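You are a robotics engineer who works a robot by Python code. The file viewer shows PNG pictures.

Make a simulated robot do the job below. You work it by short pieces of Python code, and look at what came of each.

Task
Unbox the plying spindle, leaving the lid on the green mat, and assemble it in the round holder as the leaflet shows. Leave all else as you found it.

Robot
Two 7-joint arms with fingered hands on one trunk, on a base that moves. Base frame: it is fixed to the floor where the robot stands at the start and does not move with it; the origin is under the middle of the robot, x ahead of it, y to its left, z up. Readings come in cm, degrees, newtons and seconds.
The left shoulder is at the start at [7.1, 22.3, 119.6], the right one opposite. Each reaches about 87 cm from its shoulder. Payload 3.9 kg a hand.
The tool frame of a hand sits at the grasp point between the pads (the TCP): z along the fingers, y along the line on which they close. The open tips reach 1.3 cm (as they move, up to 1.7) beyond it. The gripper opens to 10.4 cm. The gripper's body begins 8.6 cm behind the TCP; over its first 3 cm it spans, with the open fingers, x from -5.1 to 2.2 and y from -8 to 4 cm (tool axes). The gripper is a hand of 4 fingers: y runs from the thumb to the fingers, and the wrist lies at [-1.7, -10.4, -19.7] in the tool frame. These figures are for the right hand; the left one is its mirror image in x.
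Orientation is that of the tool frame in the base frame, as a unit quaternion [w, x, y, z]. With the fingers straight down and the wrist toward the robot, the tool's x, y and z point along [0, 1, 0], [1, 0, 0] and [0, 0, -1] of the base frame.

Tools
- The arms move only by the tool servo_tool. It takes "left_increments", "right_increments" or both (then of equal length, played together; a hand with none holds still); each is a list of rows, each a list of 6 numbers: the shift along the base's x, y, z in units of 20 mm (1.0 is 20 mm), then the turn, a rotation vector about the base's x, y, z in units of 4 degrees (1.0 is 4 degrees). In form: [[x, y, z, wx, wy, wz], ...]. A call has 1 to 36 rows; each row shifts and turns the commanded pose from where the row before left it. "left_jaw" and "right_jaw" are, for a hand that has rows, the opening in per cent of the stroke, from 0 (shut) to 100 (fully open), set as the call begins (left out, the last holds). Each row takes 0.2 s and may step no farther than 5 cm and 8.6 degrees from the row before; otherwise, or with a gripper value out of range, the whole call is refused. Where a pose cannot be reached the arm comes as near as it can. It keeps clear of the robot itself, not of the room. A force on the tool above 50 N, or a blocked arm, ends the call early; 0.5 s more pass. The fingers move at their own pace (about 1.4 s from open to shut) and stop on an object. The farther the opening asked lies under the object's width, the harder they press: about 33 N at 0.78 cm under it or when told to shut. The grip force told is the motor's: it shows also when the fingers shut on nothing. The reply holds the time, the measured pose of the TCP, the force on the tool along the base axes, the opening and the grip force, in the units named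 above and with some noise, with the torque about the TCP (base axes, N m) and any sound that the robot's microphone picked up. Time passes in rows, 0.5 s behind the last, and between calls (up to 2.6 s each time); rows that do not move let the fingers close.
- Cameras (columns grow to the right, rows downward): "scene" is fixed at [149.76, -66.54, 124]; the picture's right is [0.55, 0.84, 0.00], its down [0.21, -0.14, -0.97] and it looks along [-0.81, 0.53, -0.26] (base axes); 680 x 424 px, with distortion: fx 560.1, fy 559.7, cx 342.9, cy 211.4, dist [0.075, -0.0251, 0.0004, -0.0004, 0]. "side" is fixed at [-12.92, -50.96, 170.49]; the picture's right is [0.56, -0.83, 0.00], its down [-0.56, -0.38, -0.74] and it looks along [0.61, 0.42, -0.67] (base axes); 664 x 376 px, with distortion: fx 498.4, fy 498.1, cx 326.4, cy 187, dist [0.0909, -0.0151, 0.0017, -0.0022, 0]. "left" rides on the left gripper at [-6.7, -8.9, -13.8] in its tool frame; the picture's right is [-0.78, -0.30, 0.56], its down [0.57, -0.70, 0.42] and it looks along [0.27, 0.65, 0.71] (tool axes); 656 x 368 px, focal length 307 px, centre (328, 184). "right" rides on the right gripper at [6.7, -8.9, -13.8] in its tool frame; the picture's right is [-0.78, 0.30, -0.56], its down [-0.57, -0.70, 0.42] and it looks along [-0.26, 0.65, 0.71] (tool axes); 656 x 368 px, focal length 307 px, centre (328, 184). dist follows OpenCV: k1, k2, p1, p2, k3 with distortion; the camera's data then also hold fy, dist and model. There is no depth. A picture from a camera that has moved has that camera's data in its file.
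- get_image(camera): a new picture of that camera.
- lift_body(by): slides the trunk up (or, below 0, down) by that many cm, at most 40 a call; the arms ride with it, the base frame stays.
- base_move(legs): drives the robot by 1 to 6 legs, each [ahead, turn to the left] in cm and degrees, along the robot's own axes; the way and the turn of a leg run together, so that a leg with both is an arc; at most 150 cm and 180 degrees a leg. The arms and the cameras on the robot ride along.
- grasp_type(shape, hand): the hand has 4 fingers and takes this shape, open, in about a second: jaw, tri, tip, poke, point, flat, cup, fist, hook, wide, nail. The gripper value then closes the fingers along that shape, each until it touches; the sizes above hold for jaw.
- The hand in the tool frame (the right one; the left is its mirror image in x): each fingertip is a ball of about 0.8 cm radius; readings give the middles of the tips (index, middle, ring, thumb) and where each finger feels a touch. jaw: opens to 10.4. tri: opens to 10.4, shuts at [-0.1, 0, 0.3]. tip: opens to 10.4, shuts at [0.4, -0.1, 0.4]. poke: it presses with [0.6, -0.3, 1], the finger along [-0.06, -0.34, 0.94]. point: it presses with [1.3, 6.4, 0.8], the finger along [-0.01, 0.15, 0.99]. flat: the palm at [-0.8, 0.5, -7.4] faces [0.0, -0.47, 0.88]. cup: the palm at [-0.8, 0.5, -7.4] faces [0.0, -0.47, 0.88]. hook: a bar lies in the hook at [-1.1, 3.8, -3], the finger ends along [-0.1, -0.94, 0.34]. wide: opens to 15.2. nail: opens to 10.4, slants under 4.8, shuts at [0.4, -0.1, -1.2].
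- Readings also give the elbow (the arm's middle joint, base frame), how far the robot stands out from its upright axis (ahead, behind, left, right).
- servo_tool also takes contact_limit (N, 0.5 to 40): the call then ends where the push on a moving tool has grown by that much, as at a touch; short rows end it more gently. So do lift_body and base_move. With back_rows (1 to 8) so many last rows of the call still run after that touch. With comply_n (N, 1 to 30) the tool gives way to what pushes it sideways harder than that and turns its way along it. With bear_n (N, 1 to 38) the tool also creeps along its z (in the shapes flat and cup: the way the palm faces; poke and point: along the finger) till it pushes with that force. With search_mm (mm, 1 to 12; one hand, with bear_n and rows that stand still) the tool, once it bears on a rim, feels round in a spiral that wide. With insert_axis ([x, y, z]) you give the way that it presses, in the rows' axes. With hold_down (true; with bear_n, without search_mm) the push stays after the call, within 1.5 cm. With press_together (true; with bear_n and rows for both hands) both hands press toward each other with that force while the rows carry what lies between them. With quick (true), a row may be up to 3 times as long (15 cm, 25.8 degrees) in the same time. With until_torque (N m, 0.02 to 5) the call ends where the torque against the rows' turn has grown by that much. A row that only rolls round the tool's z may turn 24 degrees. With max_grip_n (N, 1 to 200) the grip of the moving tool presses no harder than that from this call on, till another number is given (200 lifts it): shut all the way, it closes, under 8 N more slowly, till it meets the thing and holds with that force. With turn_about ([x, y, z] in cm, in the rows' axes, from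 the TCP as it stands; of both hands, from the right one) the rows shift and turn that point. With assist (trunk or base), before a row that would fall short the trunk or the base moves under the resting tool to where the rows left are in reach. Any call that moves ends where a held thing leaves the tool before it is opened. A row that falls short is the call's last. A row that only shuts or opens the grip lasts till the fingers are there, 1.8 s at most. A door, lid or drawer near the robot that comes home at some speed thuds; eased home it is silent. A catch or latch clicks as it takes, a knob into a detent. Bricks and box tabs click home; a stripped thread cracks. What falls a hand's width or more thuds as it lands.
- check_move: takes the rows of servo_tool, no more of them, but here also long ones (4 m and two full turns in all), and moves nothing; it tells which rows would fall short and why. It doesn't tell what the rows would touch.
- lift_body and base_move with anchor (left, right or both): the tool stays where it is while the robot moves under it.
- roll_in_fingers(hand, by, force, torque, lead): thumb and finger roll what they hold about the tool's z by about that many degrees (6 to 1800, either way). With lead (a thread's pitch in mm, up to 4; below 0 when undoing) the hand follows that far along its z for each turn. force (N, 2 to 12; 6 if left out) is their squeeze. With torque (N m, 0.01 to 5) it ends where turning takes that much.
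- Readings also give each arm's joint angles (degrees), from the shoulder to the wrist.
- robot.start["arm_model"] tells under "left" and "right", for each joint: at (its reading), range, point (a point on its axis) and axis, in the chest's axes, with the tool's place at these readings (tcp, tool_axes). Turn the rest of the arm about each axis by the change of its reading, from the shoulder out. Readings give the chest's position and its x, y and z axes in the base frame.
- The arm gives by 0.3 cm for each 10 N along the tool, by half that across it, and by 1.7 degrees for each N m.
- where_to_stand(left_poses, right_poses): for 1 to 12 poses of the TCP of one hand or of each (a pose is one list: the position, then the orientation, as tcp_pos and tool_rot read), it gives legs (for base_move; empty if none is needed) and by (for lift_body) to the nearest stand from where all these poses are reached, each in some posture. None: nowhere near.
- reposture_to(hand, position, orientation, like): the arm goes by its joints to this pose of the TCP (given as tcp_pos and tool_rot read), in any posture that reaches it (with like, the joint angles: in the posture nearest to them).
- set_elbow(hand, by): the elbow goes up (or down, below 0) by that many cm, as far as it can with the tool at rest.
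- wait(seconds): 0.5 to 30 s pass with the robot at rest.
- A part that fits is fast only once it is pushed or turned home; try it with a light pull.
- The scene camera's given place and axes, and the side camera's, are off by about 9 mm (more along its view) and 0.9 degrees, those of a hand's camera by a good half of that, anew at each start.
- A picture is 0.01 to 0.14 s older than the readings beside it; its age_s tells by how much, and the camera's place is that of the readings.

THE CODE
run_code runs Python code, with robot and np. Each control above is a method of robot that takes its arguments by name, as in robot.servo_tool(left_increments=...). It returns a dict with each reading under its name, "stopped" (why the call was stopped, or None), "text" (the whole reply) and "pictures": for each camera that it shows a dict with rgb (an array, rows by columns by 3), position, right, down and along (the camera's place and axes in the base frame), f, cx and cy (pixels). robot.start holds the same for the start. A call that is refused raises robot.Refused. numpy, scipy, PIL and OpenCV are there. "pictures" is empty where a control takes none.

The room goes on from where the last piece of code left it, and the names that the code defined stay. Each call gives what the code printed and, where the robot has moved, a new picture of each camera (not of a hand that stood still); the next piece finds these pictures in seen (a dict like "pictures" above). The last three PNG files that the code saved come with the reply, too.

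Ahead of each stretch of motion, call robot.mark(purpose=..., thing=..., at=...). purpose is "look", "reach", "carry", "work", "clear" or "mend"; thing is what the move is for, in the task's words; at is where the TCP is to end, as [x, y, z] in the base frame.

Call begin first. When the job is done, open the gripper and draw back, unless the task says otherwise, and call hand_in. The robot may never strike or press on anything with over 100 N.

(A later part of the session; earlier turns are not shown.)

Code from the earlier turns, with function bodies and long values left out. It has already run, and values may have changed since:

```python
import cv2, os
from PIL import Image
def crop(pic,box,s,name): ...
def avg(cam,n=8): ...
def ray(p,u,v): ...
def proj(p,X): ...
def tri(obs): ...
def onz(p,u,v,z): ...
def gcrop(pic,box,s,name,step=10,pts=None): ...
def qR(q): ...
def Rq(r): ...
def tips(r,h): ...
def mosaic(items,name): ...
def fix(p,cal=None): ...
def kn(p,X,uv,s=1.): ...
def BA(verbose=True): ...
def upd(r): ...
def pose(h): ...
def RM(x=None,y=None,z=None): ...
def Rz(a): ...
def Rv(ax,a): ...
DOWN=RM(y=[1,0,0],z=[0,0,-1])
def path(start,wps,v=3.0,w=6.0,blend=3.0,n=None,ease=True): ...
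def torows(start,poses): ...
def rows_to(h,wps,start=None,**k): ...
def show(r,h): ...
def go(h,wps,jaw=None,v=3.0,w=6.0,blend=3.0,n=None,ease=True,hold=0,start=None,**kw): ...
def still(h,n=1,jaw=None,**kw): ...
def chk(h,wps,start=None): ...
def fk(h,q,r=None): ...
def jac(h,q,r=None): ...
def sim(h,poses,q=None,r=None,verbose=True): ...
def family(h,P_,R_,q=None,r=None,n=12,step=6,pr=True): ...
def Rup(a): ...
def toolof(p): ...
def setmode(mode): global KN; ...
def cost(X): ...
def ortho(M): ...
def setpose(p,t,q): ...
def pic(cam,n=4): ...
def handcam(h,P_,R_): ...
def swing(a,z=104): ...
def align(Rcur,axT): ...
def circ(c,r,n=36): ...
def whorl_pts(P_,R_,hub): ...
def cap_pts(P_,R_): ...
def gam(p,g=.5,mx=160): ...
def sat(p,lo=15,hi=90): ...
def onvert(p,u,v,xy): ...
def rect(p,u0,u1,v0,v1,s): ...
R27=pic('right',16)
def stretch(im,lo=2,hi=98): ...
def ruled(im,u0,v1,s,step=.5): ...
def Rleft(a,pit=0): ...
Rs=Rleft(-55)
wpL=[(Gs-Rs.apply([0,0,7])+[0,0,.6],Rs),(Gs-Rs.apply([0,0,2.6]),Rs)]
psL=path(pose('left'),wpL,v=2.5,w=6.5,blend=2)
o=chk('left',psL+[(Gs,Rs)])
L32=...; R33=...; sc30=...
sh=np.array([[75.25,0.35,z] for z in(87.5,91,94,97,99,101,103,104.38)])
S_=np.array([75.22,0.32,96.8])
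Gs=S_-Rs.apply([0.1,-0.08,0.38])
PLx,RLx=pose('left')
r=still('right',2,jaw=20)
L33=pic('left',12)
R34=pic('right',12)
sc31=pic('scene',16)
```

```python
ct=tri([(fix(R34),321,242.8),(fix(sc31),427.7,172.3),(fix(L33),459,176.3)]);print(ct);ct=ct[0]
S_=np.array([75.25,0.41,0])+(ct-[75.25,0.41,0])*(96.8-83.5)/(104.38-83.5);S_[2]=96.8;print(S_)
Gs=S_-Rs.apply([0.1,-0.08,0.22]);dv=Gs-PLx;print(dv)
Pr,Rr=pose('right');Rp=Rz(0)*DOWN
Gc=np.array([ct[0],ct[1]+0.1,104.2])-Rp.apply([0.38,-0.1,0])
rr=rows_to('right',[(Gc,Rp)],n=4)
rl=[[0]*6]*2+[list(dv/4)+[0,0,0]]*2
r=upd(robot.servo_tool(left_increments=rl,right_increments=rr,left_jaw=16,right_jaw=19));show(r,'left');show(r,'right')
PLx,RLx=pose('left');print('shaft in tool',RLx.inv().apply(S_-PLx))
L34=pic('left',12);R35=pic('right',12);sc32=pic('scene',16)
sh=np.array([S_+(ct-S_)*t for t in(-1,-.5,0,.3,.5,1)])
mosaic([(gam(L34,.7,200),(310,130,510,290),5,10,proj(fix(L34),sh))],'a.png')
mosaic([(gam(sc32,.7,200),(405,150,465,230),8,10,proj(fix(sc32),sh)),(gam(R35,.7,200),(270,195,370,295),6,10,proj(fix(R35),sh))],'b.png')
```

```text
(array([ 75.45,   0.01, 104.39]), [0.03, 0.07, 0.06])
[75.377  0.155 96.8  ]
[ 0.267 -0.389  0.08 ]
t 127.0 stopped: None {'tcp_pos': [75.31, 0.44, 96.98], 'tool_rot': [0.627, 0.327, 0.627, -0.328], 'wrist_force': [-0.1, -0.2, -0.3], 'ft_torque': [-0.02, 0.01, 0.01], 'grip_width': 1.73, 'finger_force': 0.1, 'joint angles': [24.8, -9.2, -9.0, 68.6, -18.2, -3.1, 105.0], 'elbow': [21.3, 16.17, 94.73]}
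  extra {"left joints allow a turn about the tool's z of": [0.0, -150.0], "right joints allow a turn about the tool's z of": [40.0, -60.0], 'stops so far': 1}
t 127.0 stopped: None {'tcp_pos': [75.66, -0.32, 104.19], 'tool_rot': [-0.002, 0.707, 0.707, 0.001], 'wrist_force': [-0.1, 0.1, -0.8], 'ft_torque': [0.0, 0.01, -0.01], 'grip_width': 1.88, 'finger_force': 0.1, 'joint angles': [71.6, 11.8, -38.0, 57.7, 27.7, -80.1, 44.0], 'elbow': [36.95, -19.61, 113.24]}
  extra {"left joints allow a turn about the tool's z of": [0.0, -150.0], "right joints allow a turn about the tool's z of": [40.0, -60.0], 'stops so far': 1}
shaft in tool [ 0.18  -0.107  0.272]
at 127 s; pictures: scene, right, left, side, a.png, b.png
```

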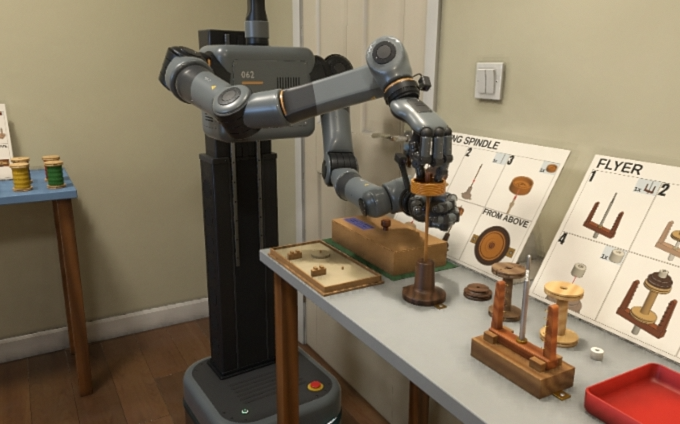

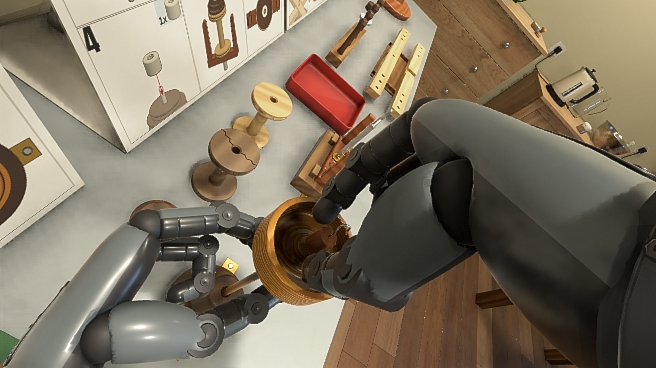

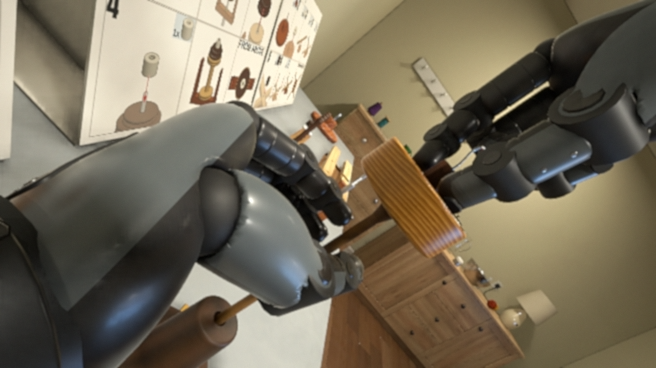

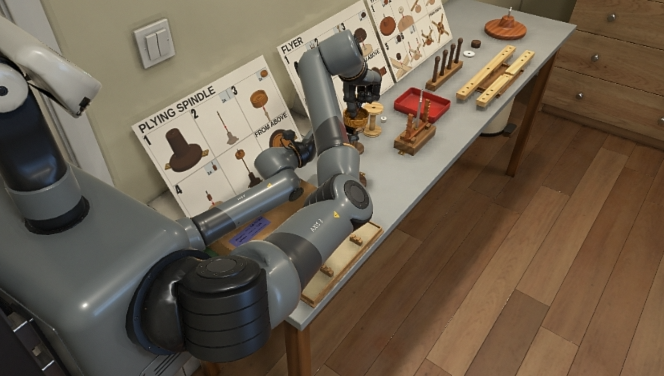

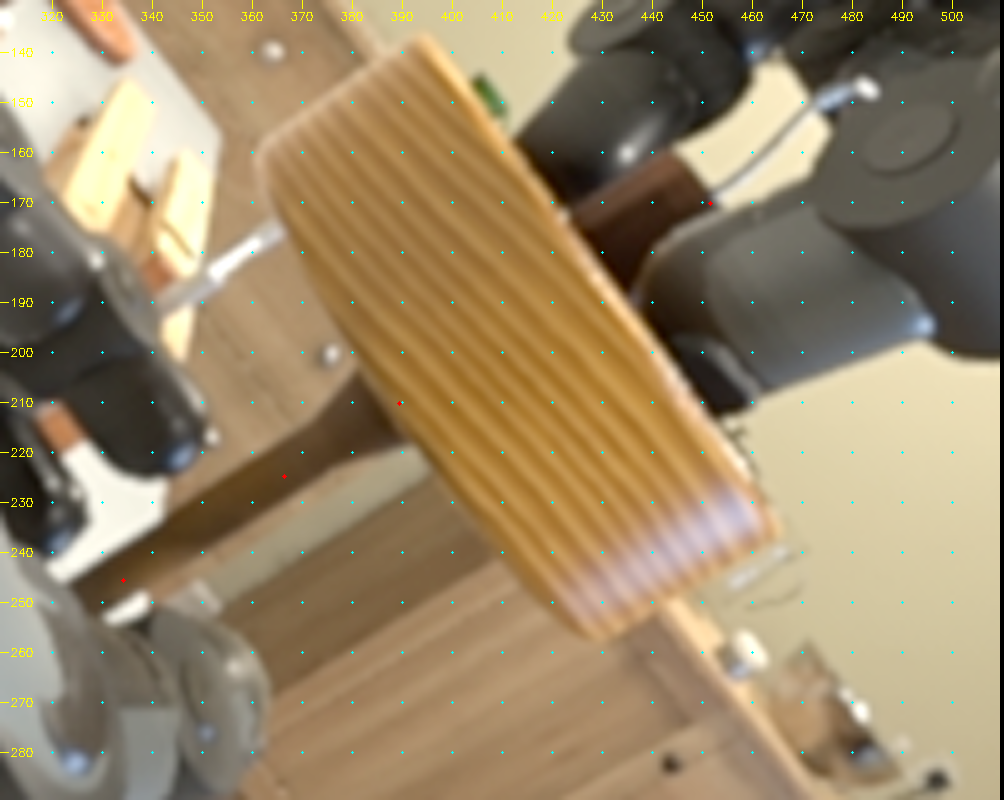

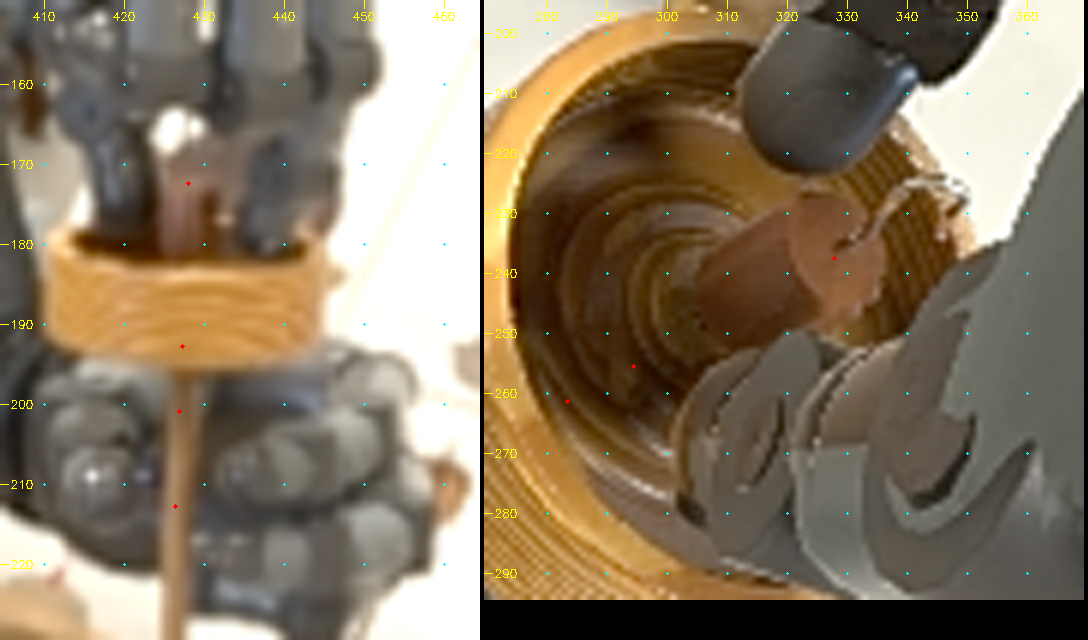

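```python
robot.mark(purpose='work',thing='hook',at=Gc.round(2).tolist())
r=upd(robot.servo_tool(left_increments=[[0]*6]*4,left_jaw=0,max_grip_n=12));show(r,'left');print(r['left_fingertips'])
L35=pic('left',12);R36=pic('right',12);sc33=pic('scene',16)
mosaic([(gam(L35,.7,200),(310,130,510,290),5,10,proj(fix(L35),sh))],'a.png')
mosaic([(gam(sc33,.7,200),(405,150,465,230),8,10,proj(fix(sc33),sh)),(gam(R36,.7,200),(270,195,370,295),6,10,proj(fix(R36),sh))],'b.png')
```

```text
t 128.7 stopped: None {'tcp_pos': [75.27, 0.05, 97.12], 'tool_rot': [0.628, 0.326, 0.626, -0.328], 'wrist_force': [0.7, -3.2, -0.8], 'ft_torque': [-0.01, -0.01, -0.01], 'grip_width': 0.0, 'finger_force': 12.0, 'joint angles': [25.0, -9.4, -8.9, 68.4, -18.3, -3.0, 104.9], 'elbow': [21.04, 15.63, 94.71]}
  extra {'left_mean force': [0.22, -1.1, 0.23], 'left_touch': [[-0.68, 0.48, -0.25], [1.03, 0.42, -0.16], None, [-0.01, -0.02, -0.31]], 'right_mean force': [0.15, -0.05, -0.03], "left joints allow a turn about the tool's z of": [0.0, -150.0], 'stops so far': 1}
[[-0.68, 0.65, 0.26], [1.09, 0.55, 0.29], [3.0, -0.71, -6.0], [0.0, -0.44, 0.22]]
at 129 s; pictures: scene, left, side, a.png, b.png
```

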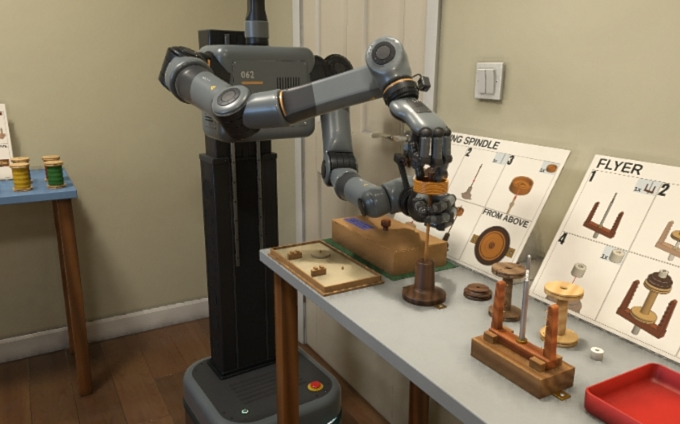

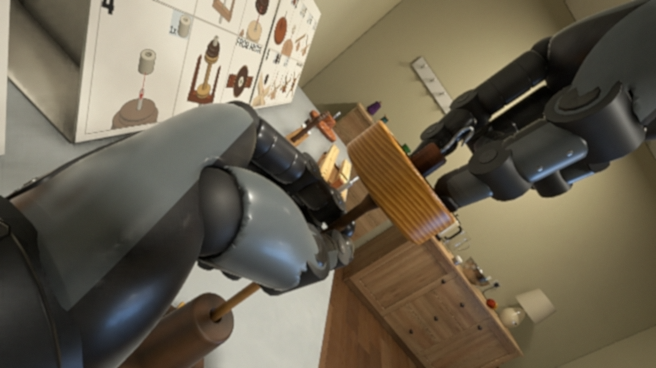

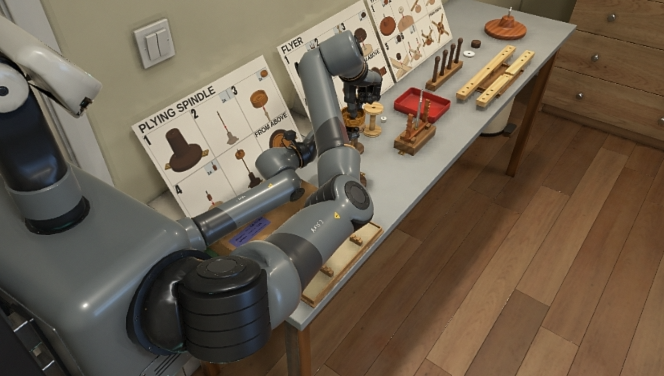

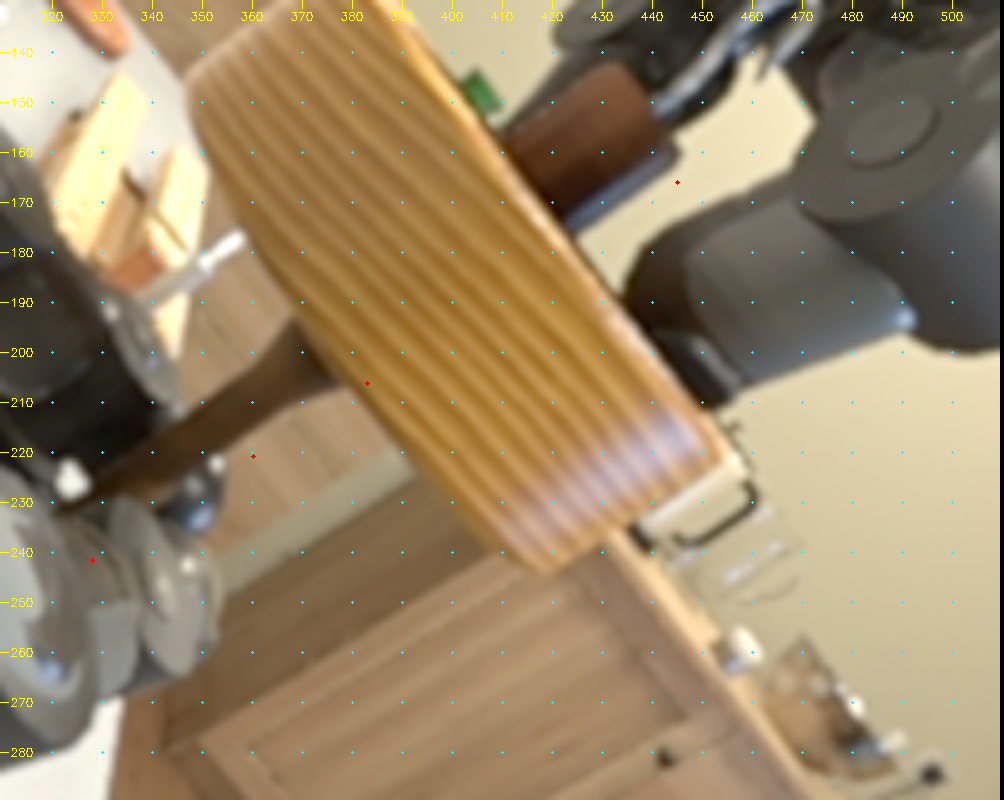

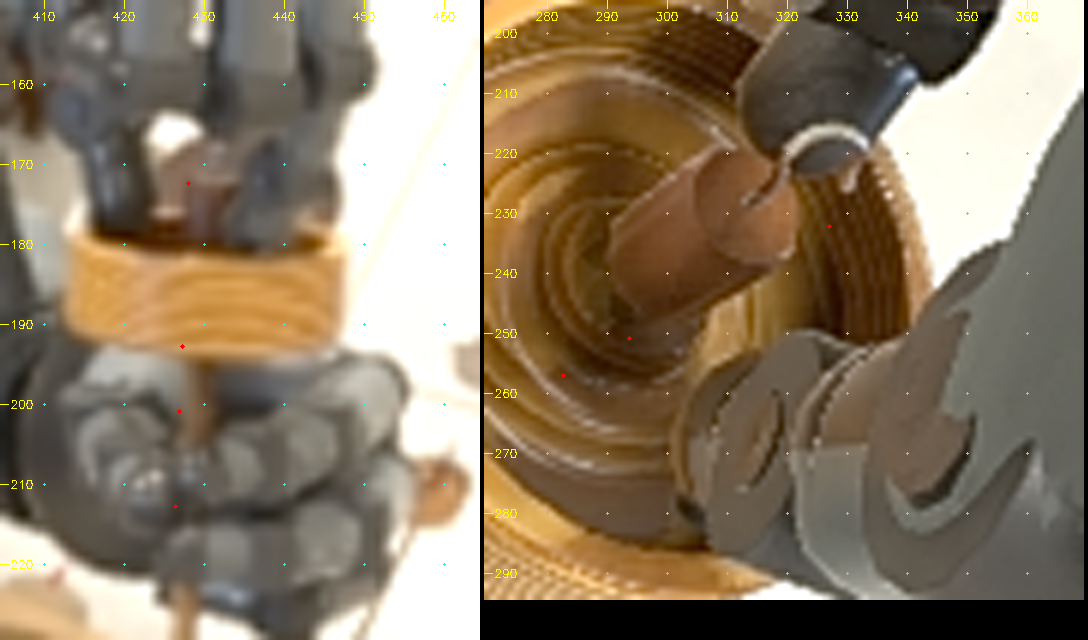

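```python
ct=tri([(fix(R36),313,228.7),(fix(sc33),430.7,171.7),(fix(L35),439.5,152)]);print(ct);ct=ct[0]
Pr,Rr=pose('right');print(Pr,Rr.inv().apply(ct-Pr))
Gc=np.array([ct[0],ct[1],104.2])-Rr.apply([0.38,-0.1,0])
r=go('right',[(Gc,Rr)],n=2,hold=1);print(r['right_fingertips'],r.get('left_touch'),r['left_wrist_force'])
Pr,Rr=pose('right');print(Rr.inv().apply(ct-Pr))
L36=pic('left',12);R37=pic('right',12);sc34=pic('scene',16)
mosaic([(gam(L36,.7,200),(340,110,510,260),4,10,proj(fix(L36),ct)),(gam(R37,.7,200),(270,195,370,295),6,10,proj(fix(R37),ct))],'a.png')
```

```text
(array([ 75.11,   0.91, 104.45]), [0.03, 0.09, 0.09])
[ 75.47  -0.53 104.08] [ 1.442 -0.361 -0.363]
t 129.9 stopped: None {'tcp_pos': [75.22, 0.87, 104.17], 'tool_rot': [-0.002, 0.707, 0.707, 0.001], 'wrist_force': [0.1, -0.7, -0.4], 'ft_torque': [0.0, -0.01, -0.05], 'grip_width': 1.88, 'finger_force': 0.1, 'joint angles': [72.1, 10.8, -38.4, 57.4, 27.3, -80.5, 44.9], 'elbow': [36.98, -18.81, 113.24]}
  extra {'left_touch': [[-0.72, 0.36, -0.28], [1.03, 0.34, -0.13], None, [-0.04, 0.0, -0.21]], "right joints allow a turn about the tool's z of": [40.0, -60.0], 'stops so far': 1}
[[0.9, 1.61, 0.42], [-1.08, -0.26, -4.62], [-3.01, -0.68, -5.37], [0.08, -1.86, 0.26]] [[-0.72, 0.36, -0.28], [1.03, 0.34, -0.13], None, [-0.04, 0.0, -0.21]] [1.6, -4.4, -0.4]
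[ 0.041 -0.11  -0.28 ]
at 130 s; pictures: scene, right, side, a.png
```

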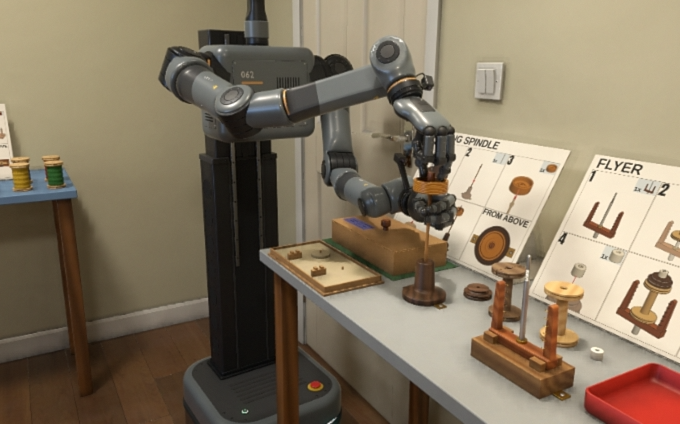

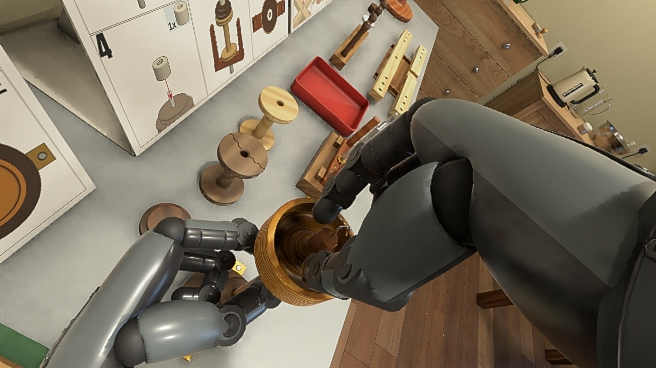

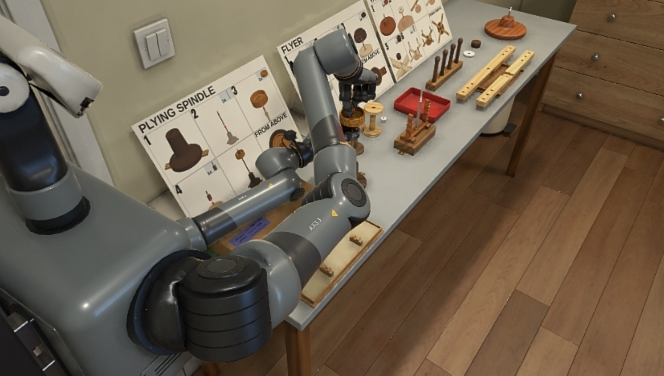

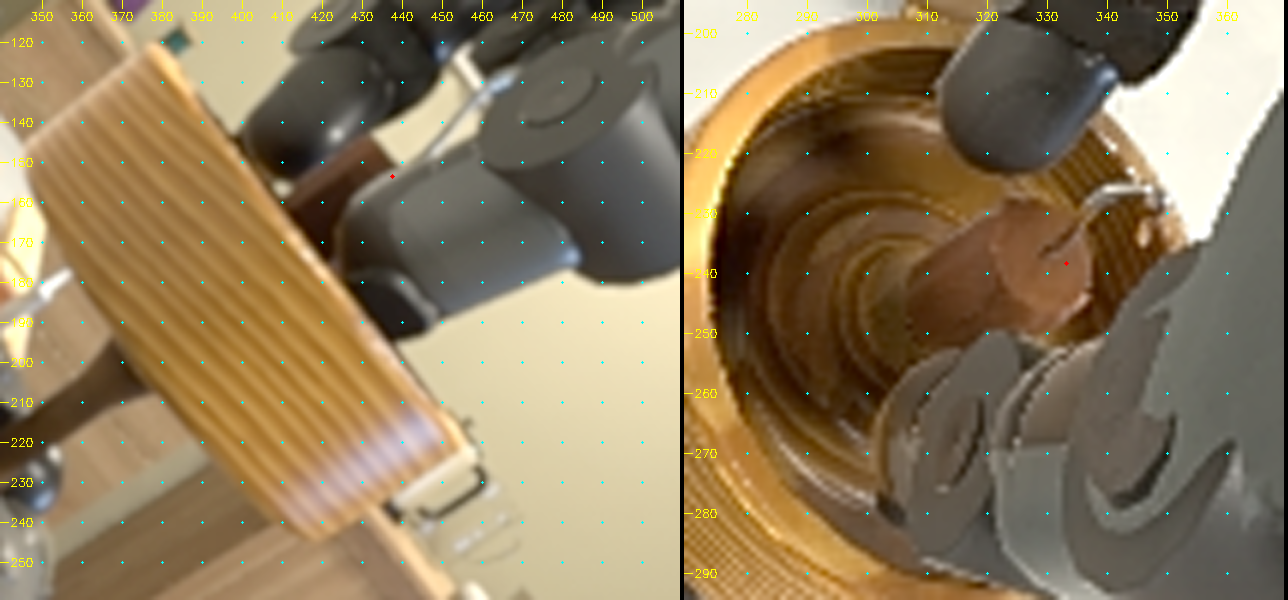

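```python
r=upd(robot.roll_in_fingers(hand='right',by=120,force=8));show(r,'right');print(r['right_fingertips'],r.get('left_touch'),r['left_wrist_force'])
L37=pic('left',12);R38=pic('right',12);sc35=pic('scene',16)
mosaic([(gam(L36,.7,200),(340,110,510,260),3.6,10),(gam(L37,.7,200),(340,110,510,260),3.6,10)],'a.png')
mosaic([(gam(R37,.7,200),(250,190,370,310),5,10),(gam(R38,.7,200),(250,190,370,310),5,10)],'b.png')
mosaic([(gam(sc34,.7,200),(408,150,452,200),12,10),(gam(sc35,.7,200),(408,150,452,200),12,10)],'c.png')
```

```text
t 150.2 stopped: None {'tcp_pos': [75.13, 1.01, 104.24], 'tool_rot': [-0.003, 0.819, 0.574, 0.001], 'wrist_force': [0.2, 0.9, 0.8], 'ft_torque': [-0.01, 0.0, 0.0], 'grip_width': 1.35, 'finger_force': 0.0, 'joint angles': [75.1, 2.9, -35.0, 47.6, 14.7, -87.2, 61.4], 'elbow': [36.31, -14.9, 114.16]}
  extra {'left_mean force': [2.48, -4.51, 0.04], 'left_touch': [[-0.67, 0.32, -0.38], None, None, [0.08, -0.13, -0.28]], 'right_mean force': [-0.22, 0.27, -0.1], 'stops so far': 1, 'fingers rolled': 120.0, 'strokes': 2}
[[0.71, 1.23, 0.45], [-1.08, -0.26, -4.62], [-3.01, -0.68, -5.37], [0.0, -1.63, 0.27]] [[-0.67, 0.32, -0.38], None, None, [0.08, -0.13, -0.28]] [1.6, -4.8, -0.1]
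at 150 s; pictures: scene, right, side, a.png, b.png, c.png
```

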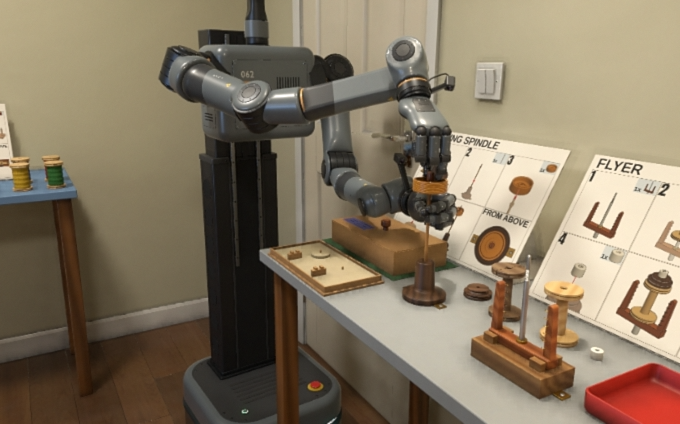

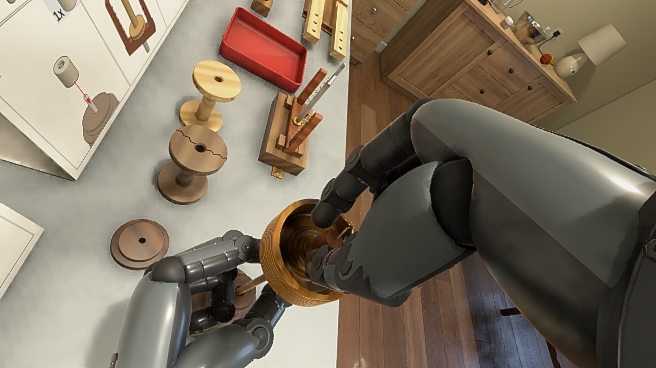

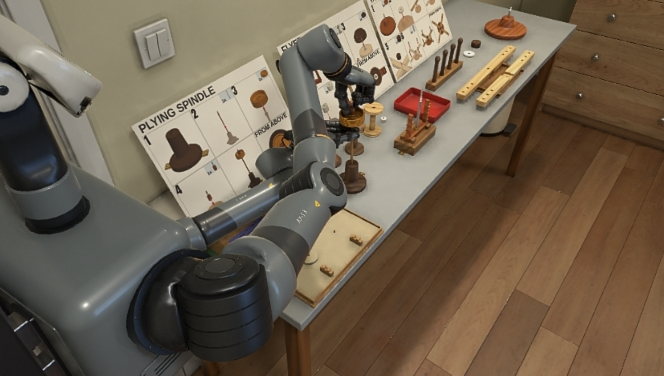

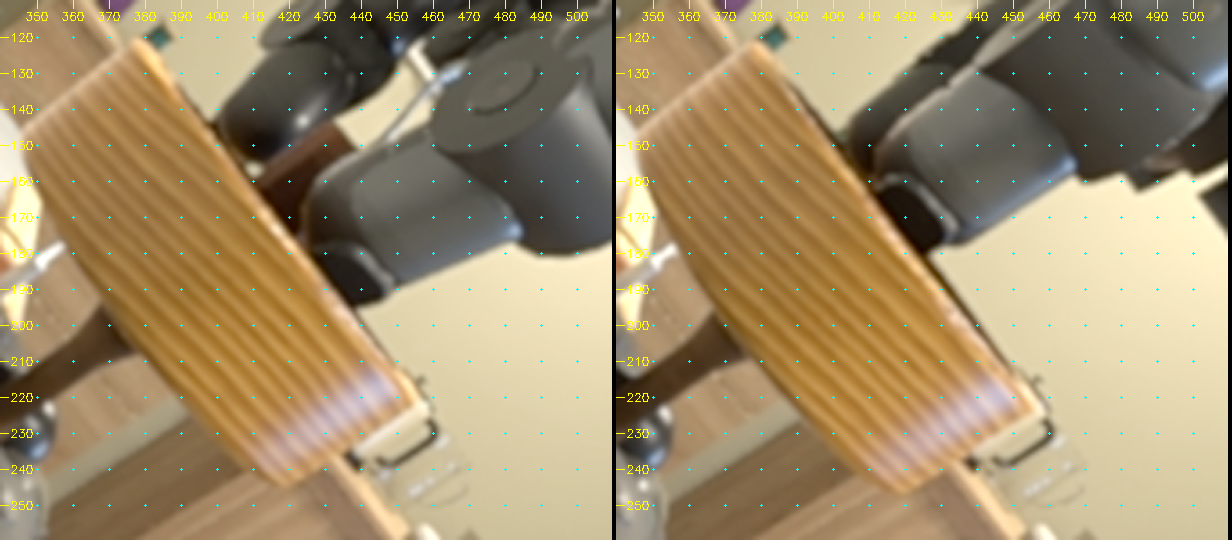

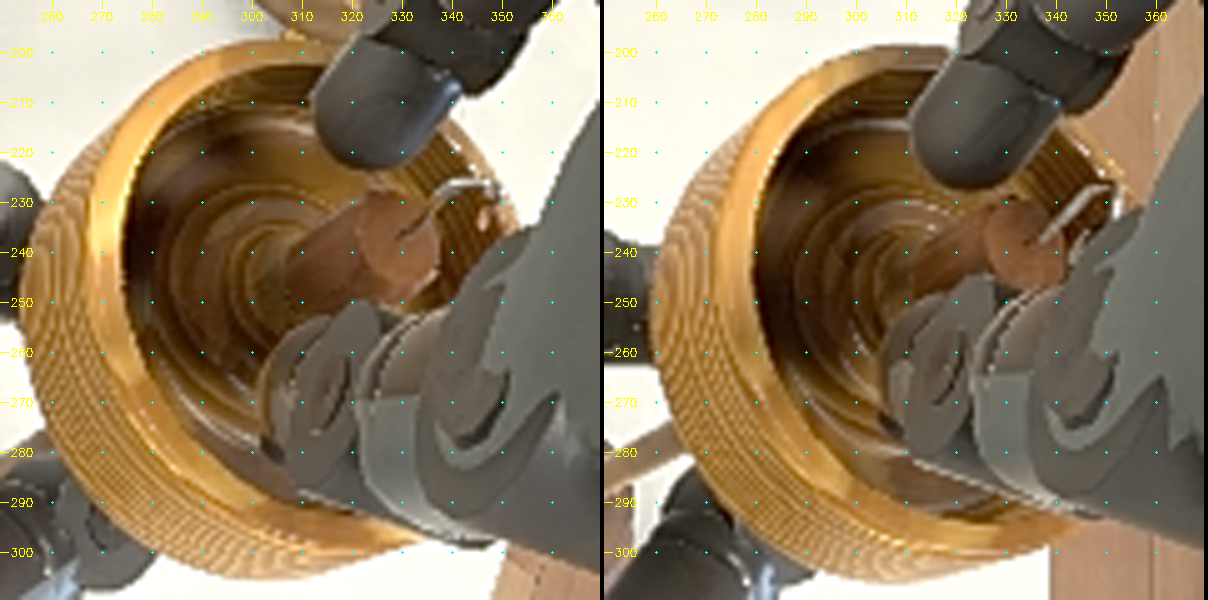

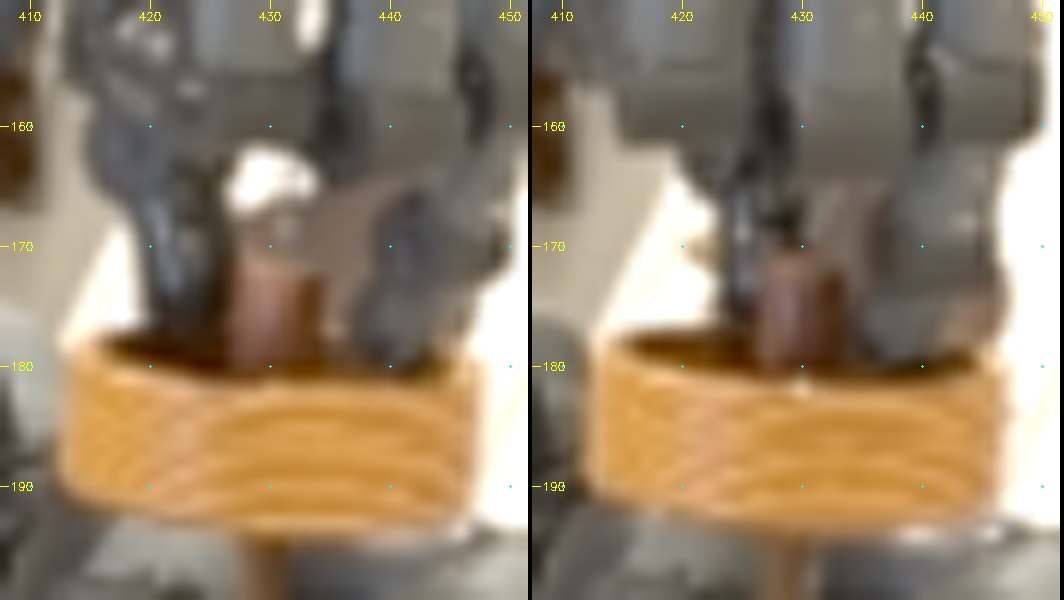

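```python
def hookdir(p,base,end,zc=104.42):
    b=onz(fix(p),*base,zc);e=onz(fix(p),*end,zc+1.05);d=e-b
    return b,d[:2].round(2),round(float(np.degrees(np.arctan2(d[1],d[0]))))
print('R27',hookdir(R27,(302.8,250.3),(317.3,251.7)))
print('R34',hookdir(R34,(321,242.8),(337,238)))
print('R36',hookdir(R36,(313,228.7),(329.5,226)))
print('R37',hookdir(R37,(329.7,236.3),(346,234)))
print('R38',hookdir(R38,(336.7,238),(343,242.5)))
R38=pic('right',24)
mosaic([(gam(R36,.7,200),(300,208,340,245),10,10),(gam(R37,.7,200),(318,218,358,255),10,10),(gam(R38,.7,200),(322,218,362,255),10,10)],'a.png')
sd38=pic('side',16);mosaic([(gam(sd38,.8,220),(332,85,378,135),16,10)],'b.png')
```

```text
R27 (array([ 74.76,   0.59, 104.42]), array([-0.09, -0.47]), -101)
R34 (array([ 75.47,   0.02, 104.42]), array([ 0.15, -0.41]), -70)
R36 (array([ 75.1 ,   0.88, 104.42]), array([ 0.01, -0.4 ]), -89)
R37 (array([ 75.11,   1.15, 104.42]), array([ 0.  , -0.38]), -90)
R38 (array([ 75.17,   0.78, 104.42]), array([-0.67,  0.33]), 154)
at 150 s; pictures: a.png, b.png
```

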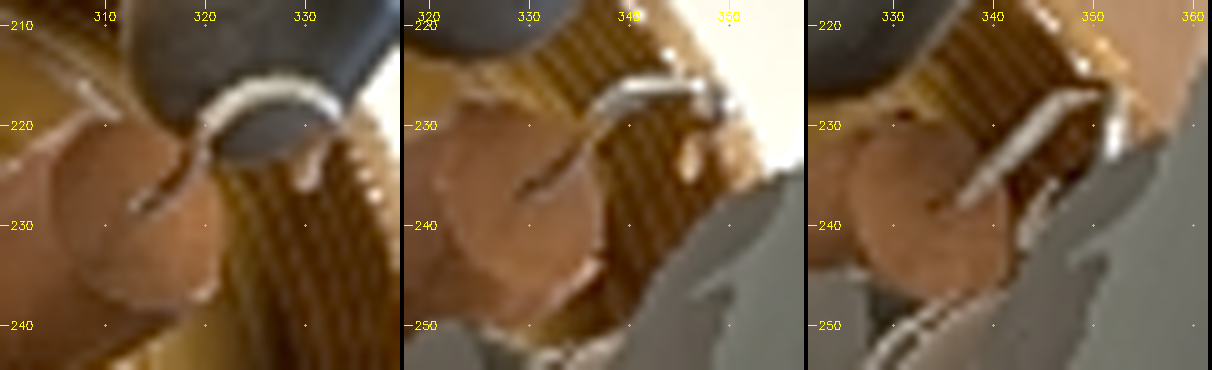

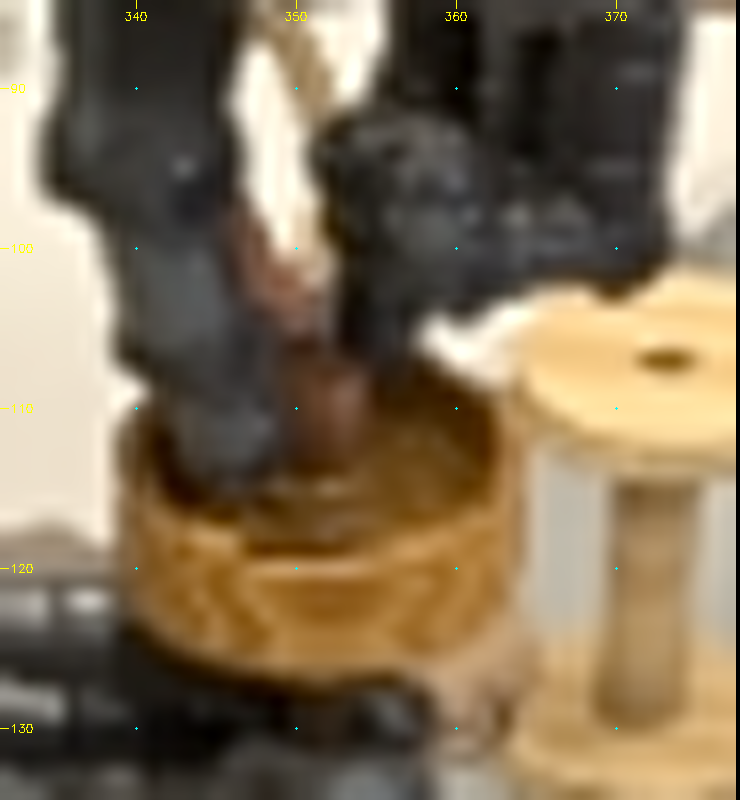

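```python
ct=tri([(fix(R38),334.3,238),(fix(sc35),430,171.5)]);print(ct)
AX=np.array([75.12,0.95]);PIN_T=np.array([0.3,-0.1,0])
def yaw_of(R_): y=R_.apply([0,1,0]);return np.degrees(np.arctan2(y[1],y[0]))
def arc(a0,a1,z0,z1,step=8.3):
    n=int(np.ceil(abs(a1-a0)/step));out=[]
    for k in range(1,n+1):
        R_=Rz(a0+(a1-a0)*k/n)*DOWN;out.append((np.r_[AX,z0+(z1-z0)*k/n]-R_.apply(PIN_T),R_))
    return out
Pr,Rr=pose('right');print(yaw_of(Rr),Pr+Rr.apply(PIN_T))
chk('right',arc(yaw_of(Rr),55,104.2,104.2)+arc(55,-35,104.2,104.2))
r=upd(robot.servo_tool(right_increments=torows((Pr,Rr),arc(yaw_of(Rr),55,Pr[2],104.2)),right_jaw=19));show(r,'right');print(r['left_wrist_force'],r.get('left_touch'))
L38=pic('left',24);R39=pic('right',12);sc36=pic('scene',16)
mosaic([(gam(L35,.7,200),(370,110,480,230),5.5,10),(gam(L38,.7,200),(370,110,480,230),5.5,10)],'a.png')
mosaic([(gam(R39,.7,200),(250,190,370,310),5,10),(gam(sc36,.7,200),(408,150,452,200),12,10)],'b.png')
```

```text
(array([ 75.1 ,   0.87, 104.4 ]), [0.07, 0.07])
-19.94970541573107 [ 75.138   1.326 104.242]
every row is in reach
right fingertips at the last pose, as now bent (base frame): [[76.5, 0.6, 103.7], [74.1, 0.0, 108.7], [72.6, -1.4, 109.5], [73.6, 1.6, 103.8]]
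t 152.6 stopped: None {'tcp_pos': [75.33, 0.97, 104.08], 'tool_rot': [0.001, 0.3, 0.954, 0.003], 'wrist_force': [0.1, -0.4, -0.1], 'ft_torque': [-0.02, 0.0, 0.01], 'grip_width': 1.99, 'finger_force': 0.0, 'joint angles': [78.6, 12.5, -29.4, 42.0, 62.0, -72.9, -23.7], 'elbow': [37.43, -19.03, 116.96]}
  extra {'left_touch': [[-0.62, 0.32, -0.46], None, None, [0.2, -0.18, -0.32]], "right joints allow a turn about the tool's z of": [90.0, 0.0], 'stops so far': 1}
[1.2, -4.6, 0.1] [[-0.62, 0.32, -0.46], None, None, [0.2, -0.18, -0.32]]
at 153 s; pictures: scene, right, side, a.png, b.png
```

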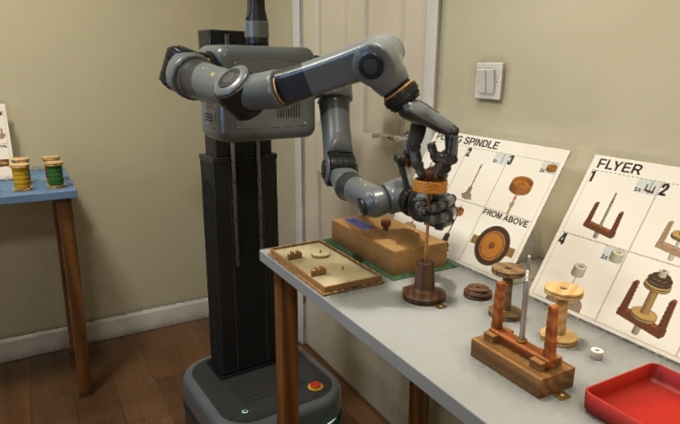

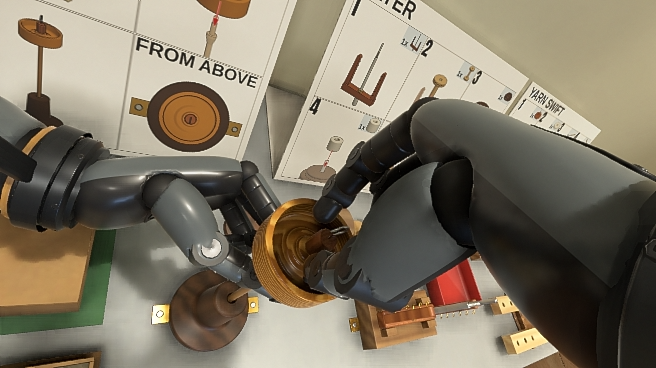

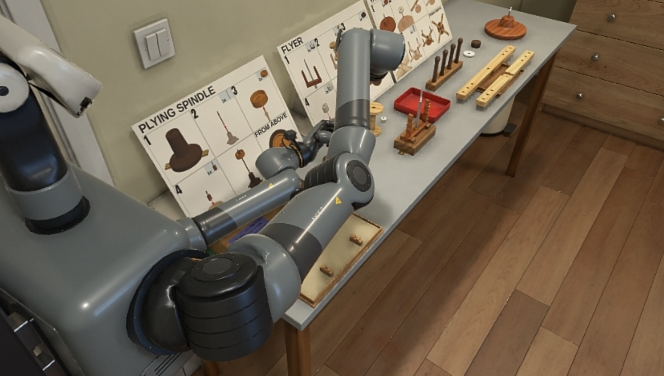

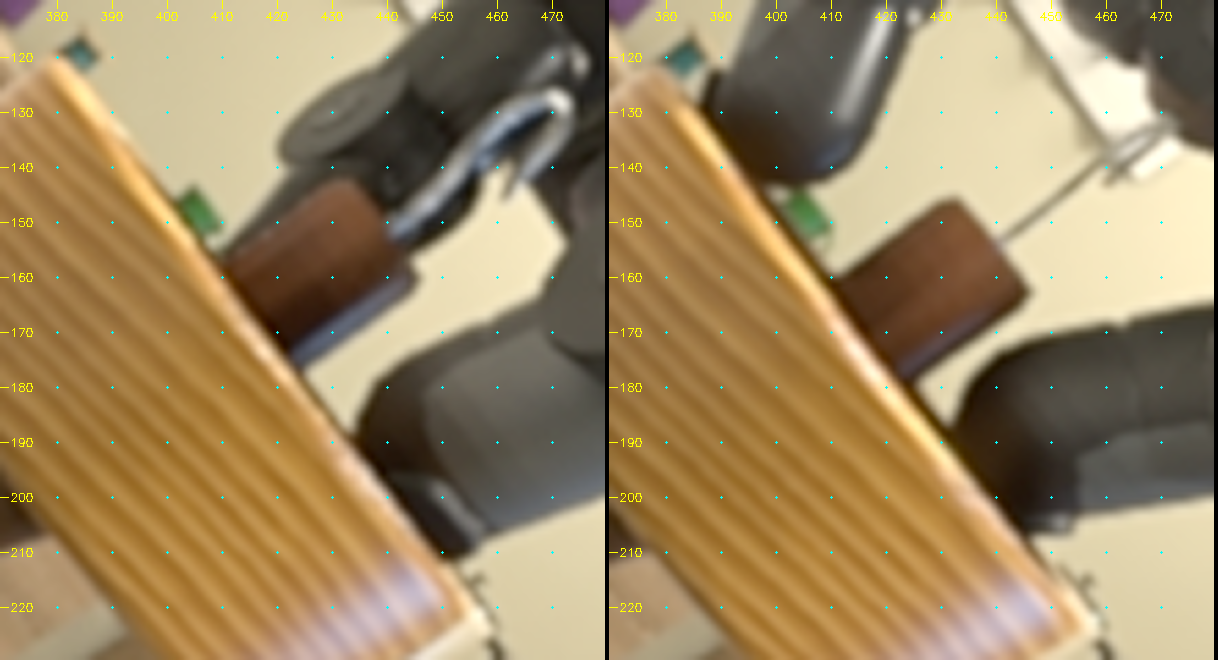

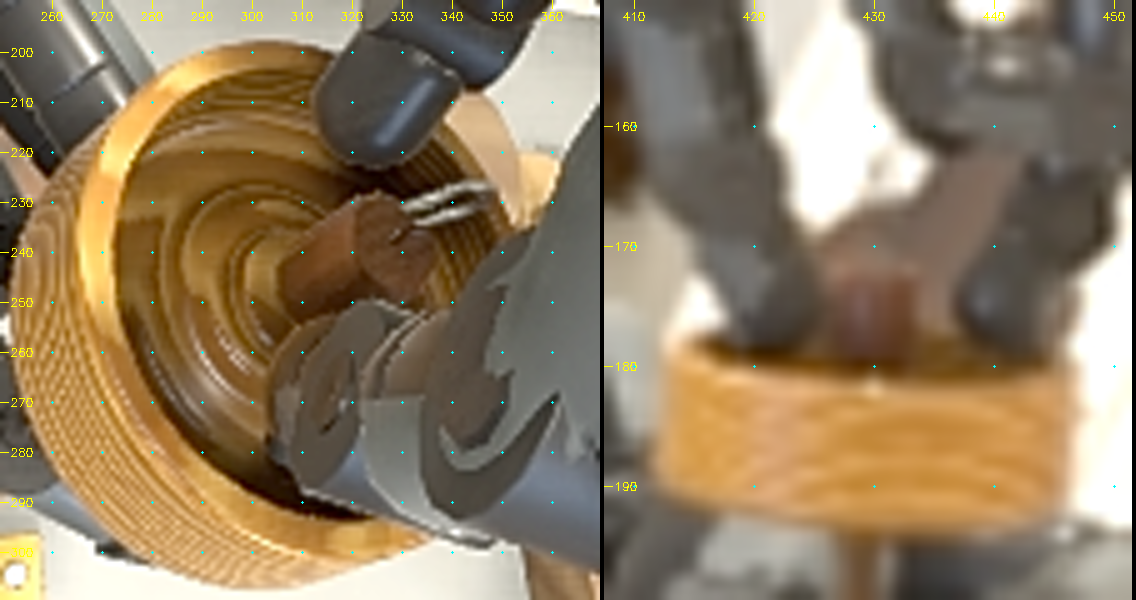

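```python
R39=pic('right',30)
b=rect(R39,18.2,23.7,9.0,13.6,150)
Image.fromarray(np.hstack([ruled(b,0,0,150,.25),cv2.resize(R39['rgb'][0:69,5:75],None,fx=10,fy=10,interpolation=cv2.INTER_CUBIC)[:b.shape[0]]])).save('a.png')
Image.fromarray(rect(R39,14,42,0,18,45)).save('b.png')
```

```text
at 153 s; pictures: a.png, b.png
```

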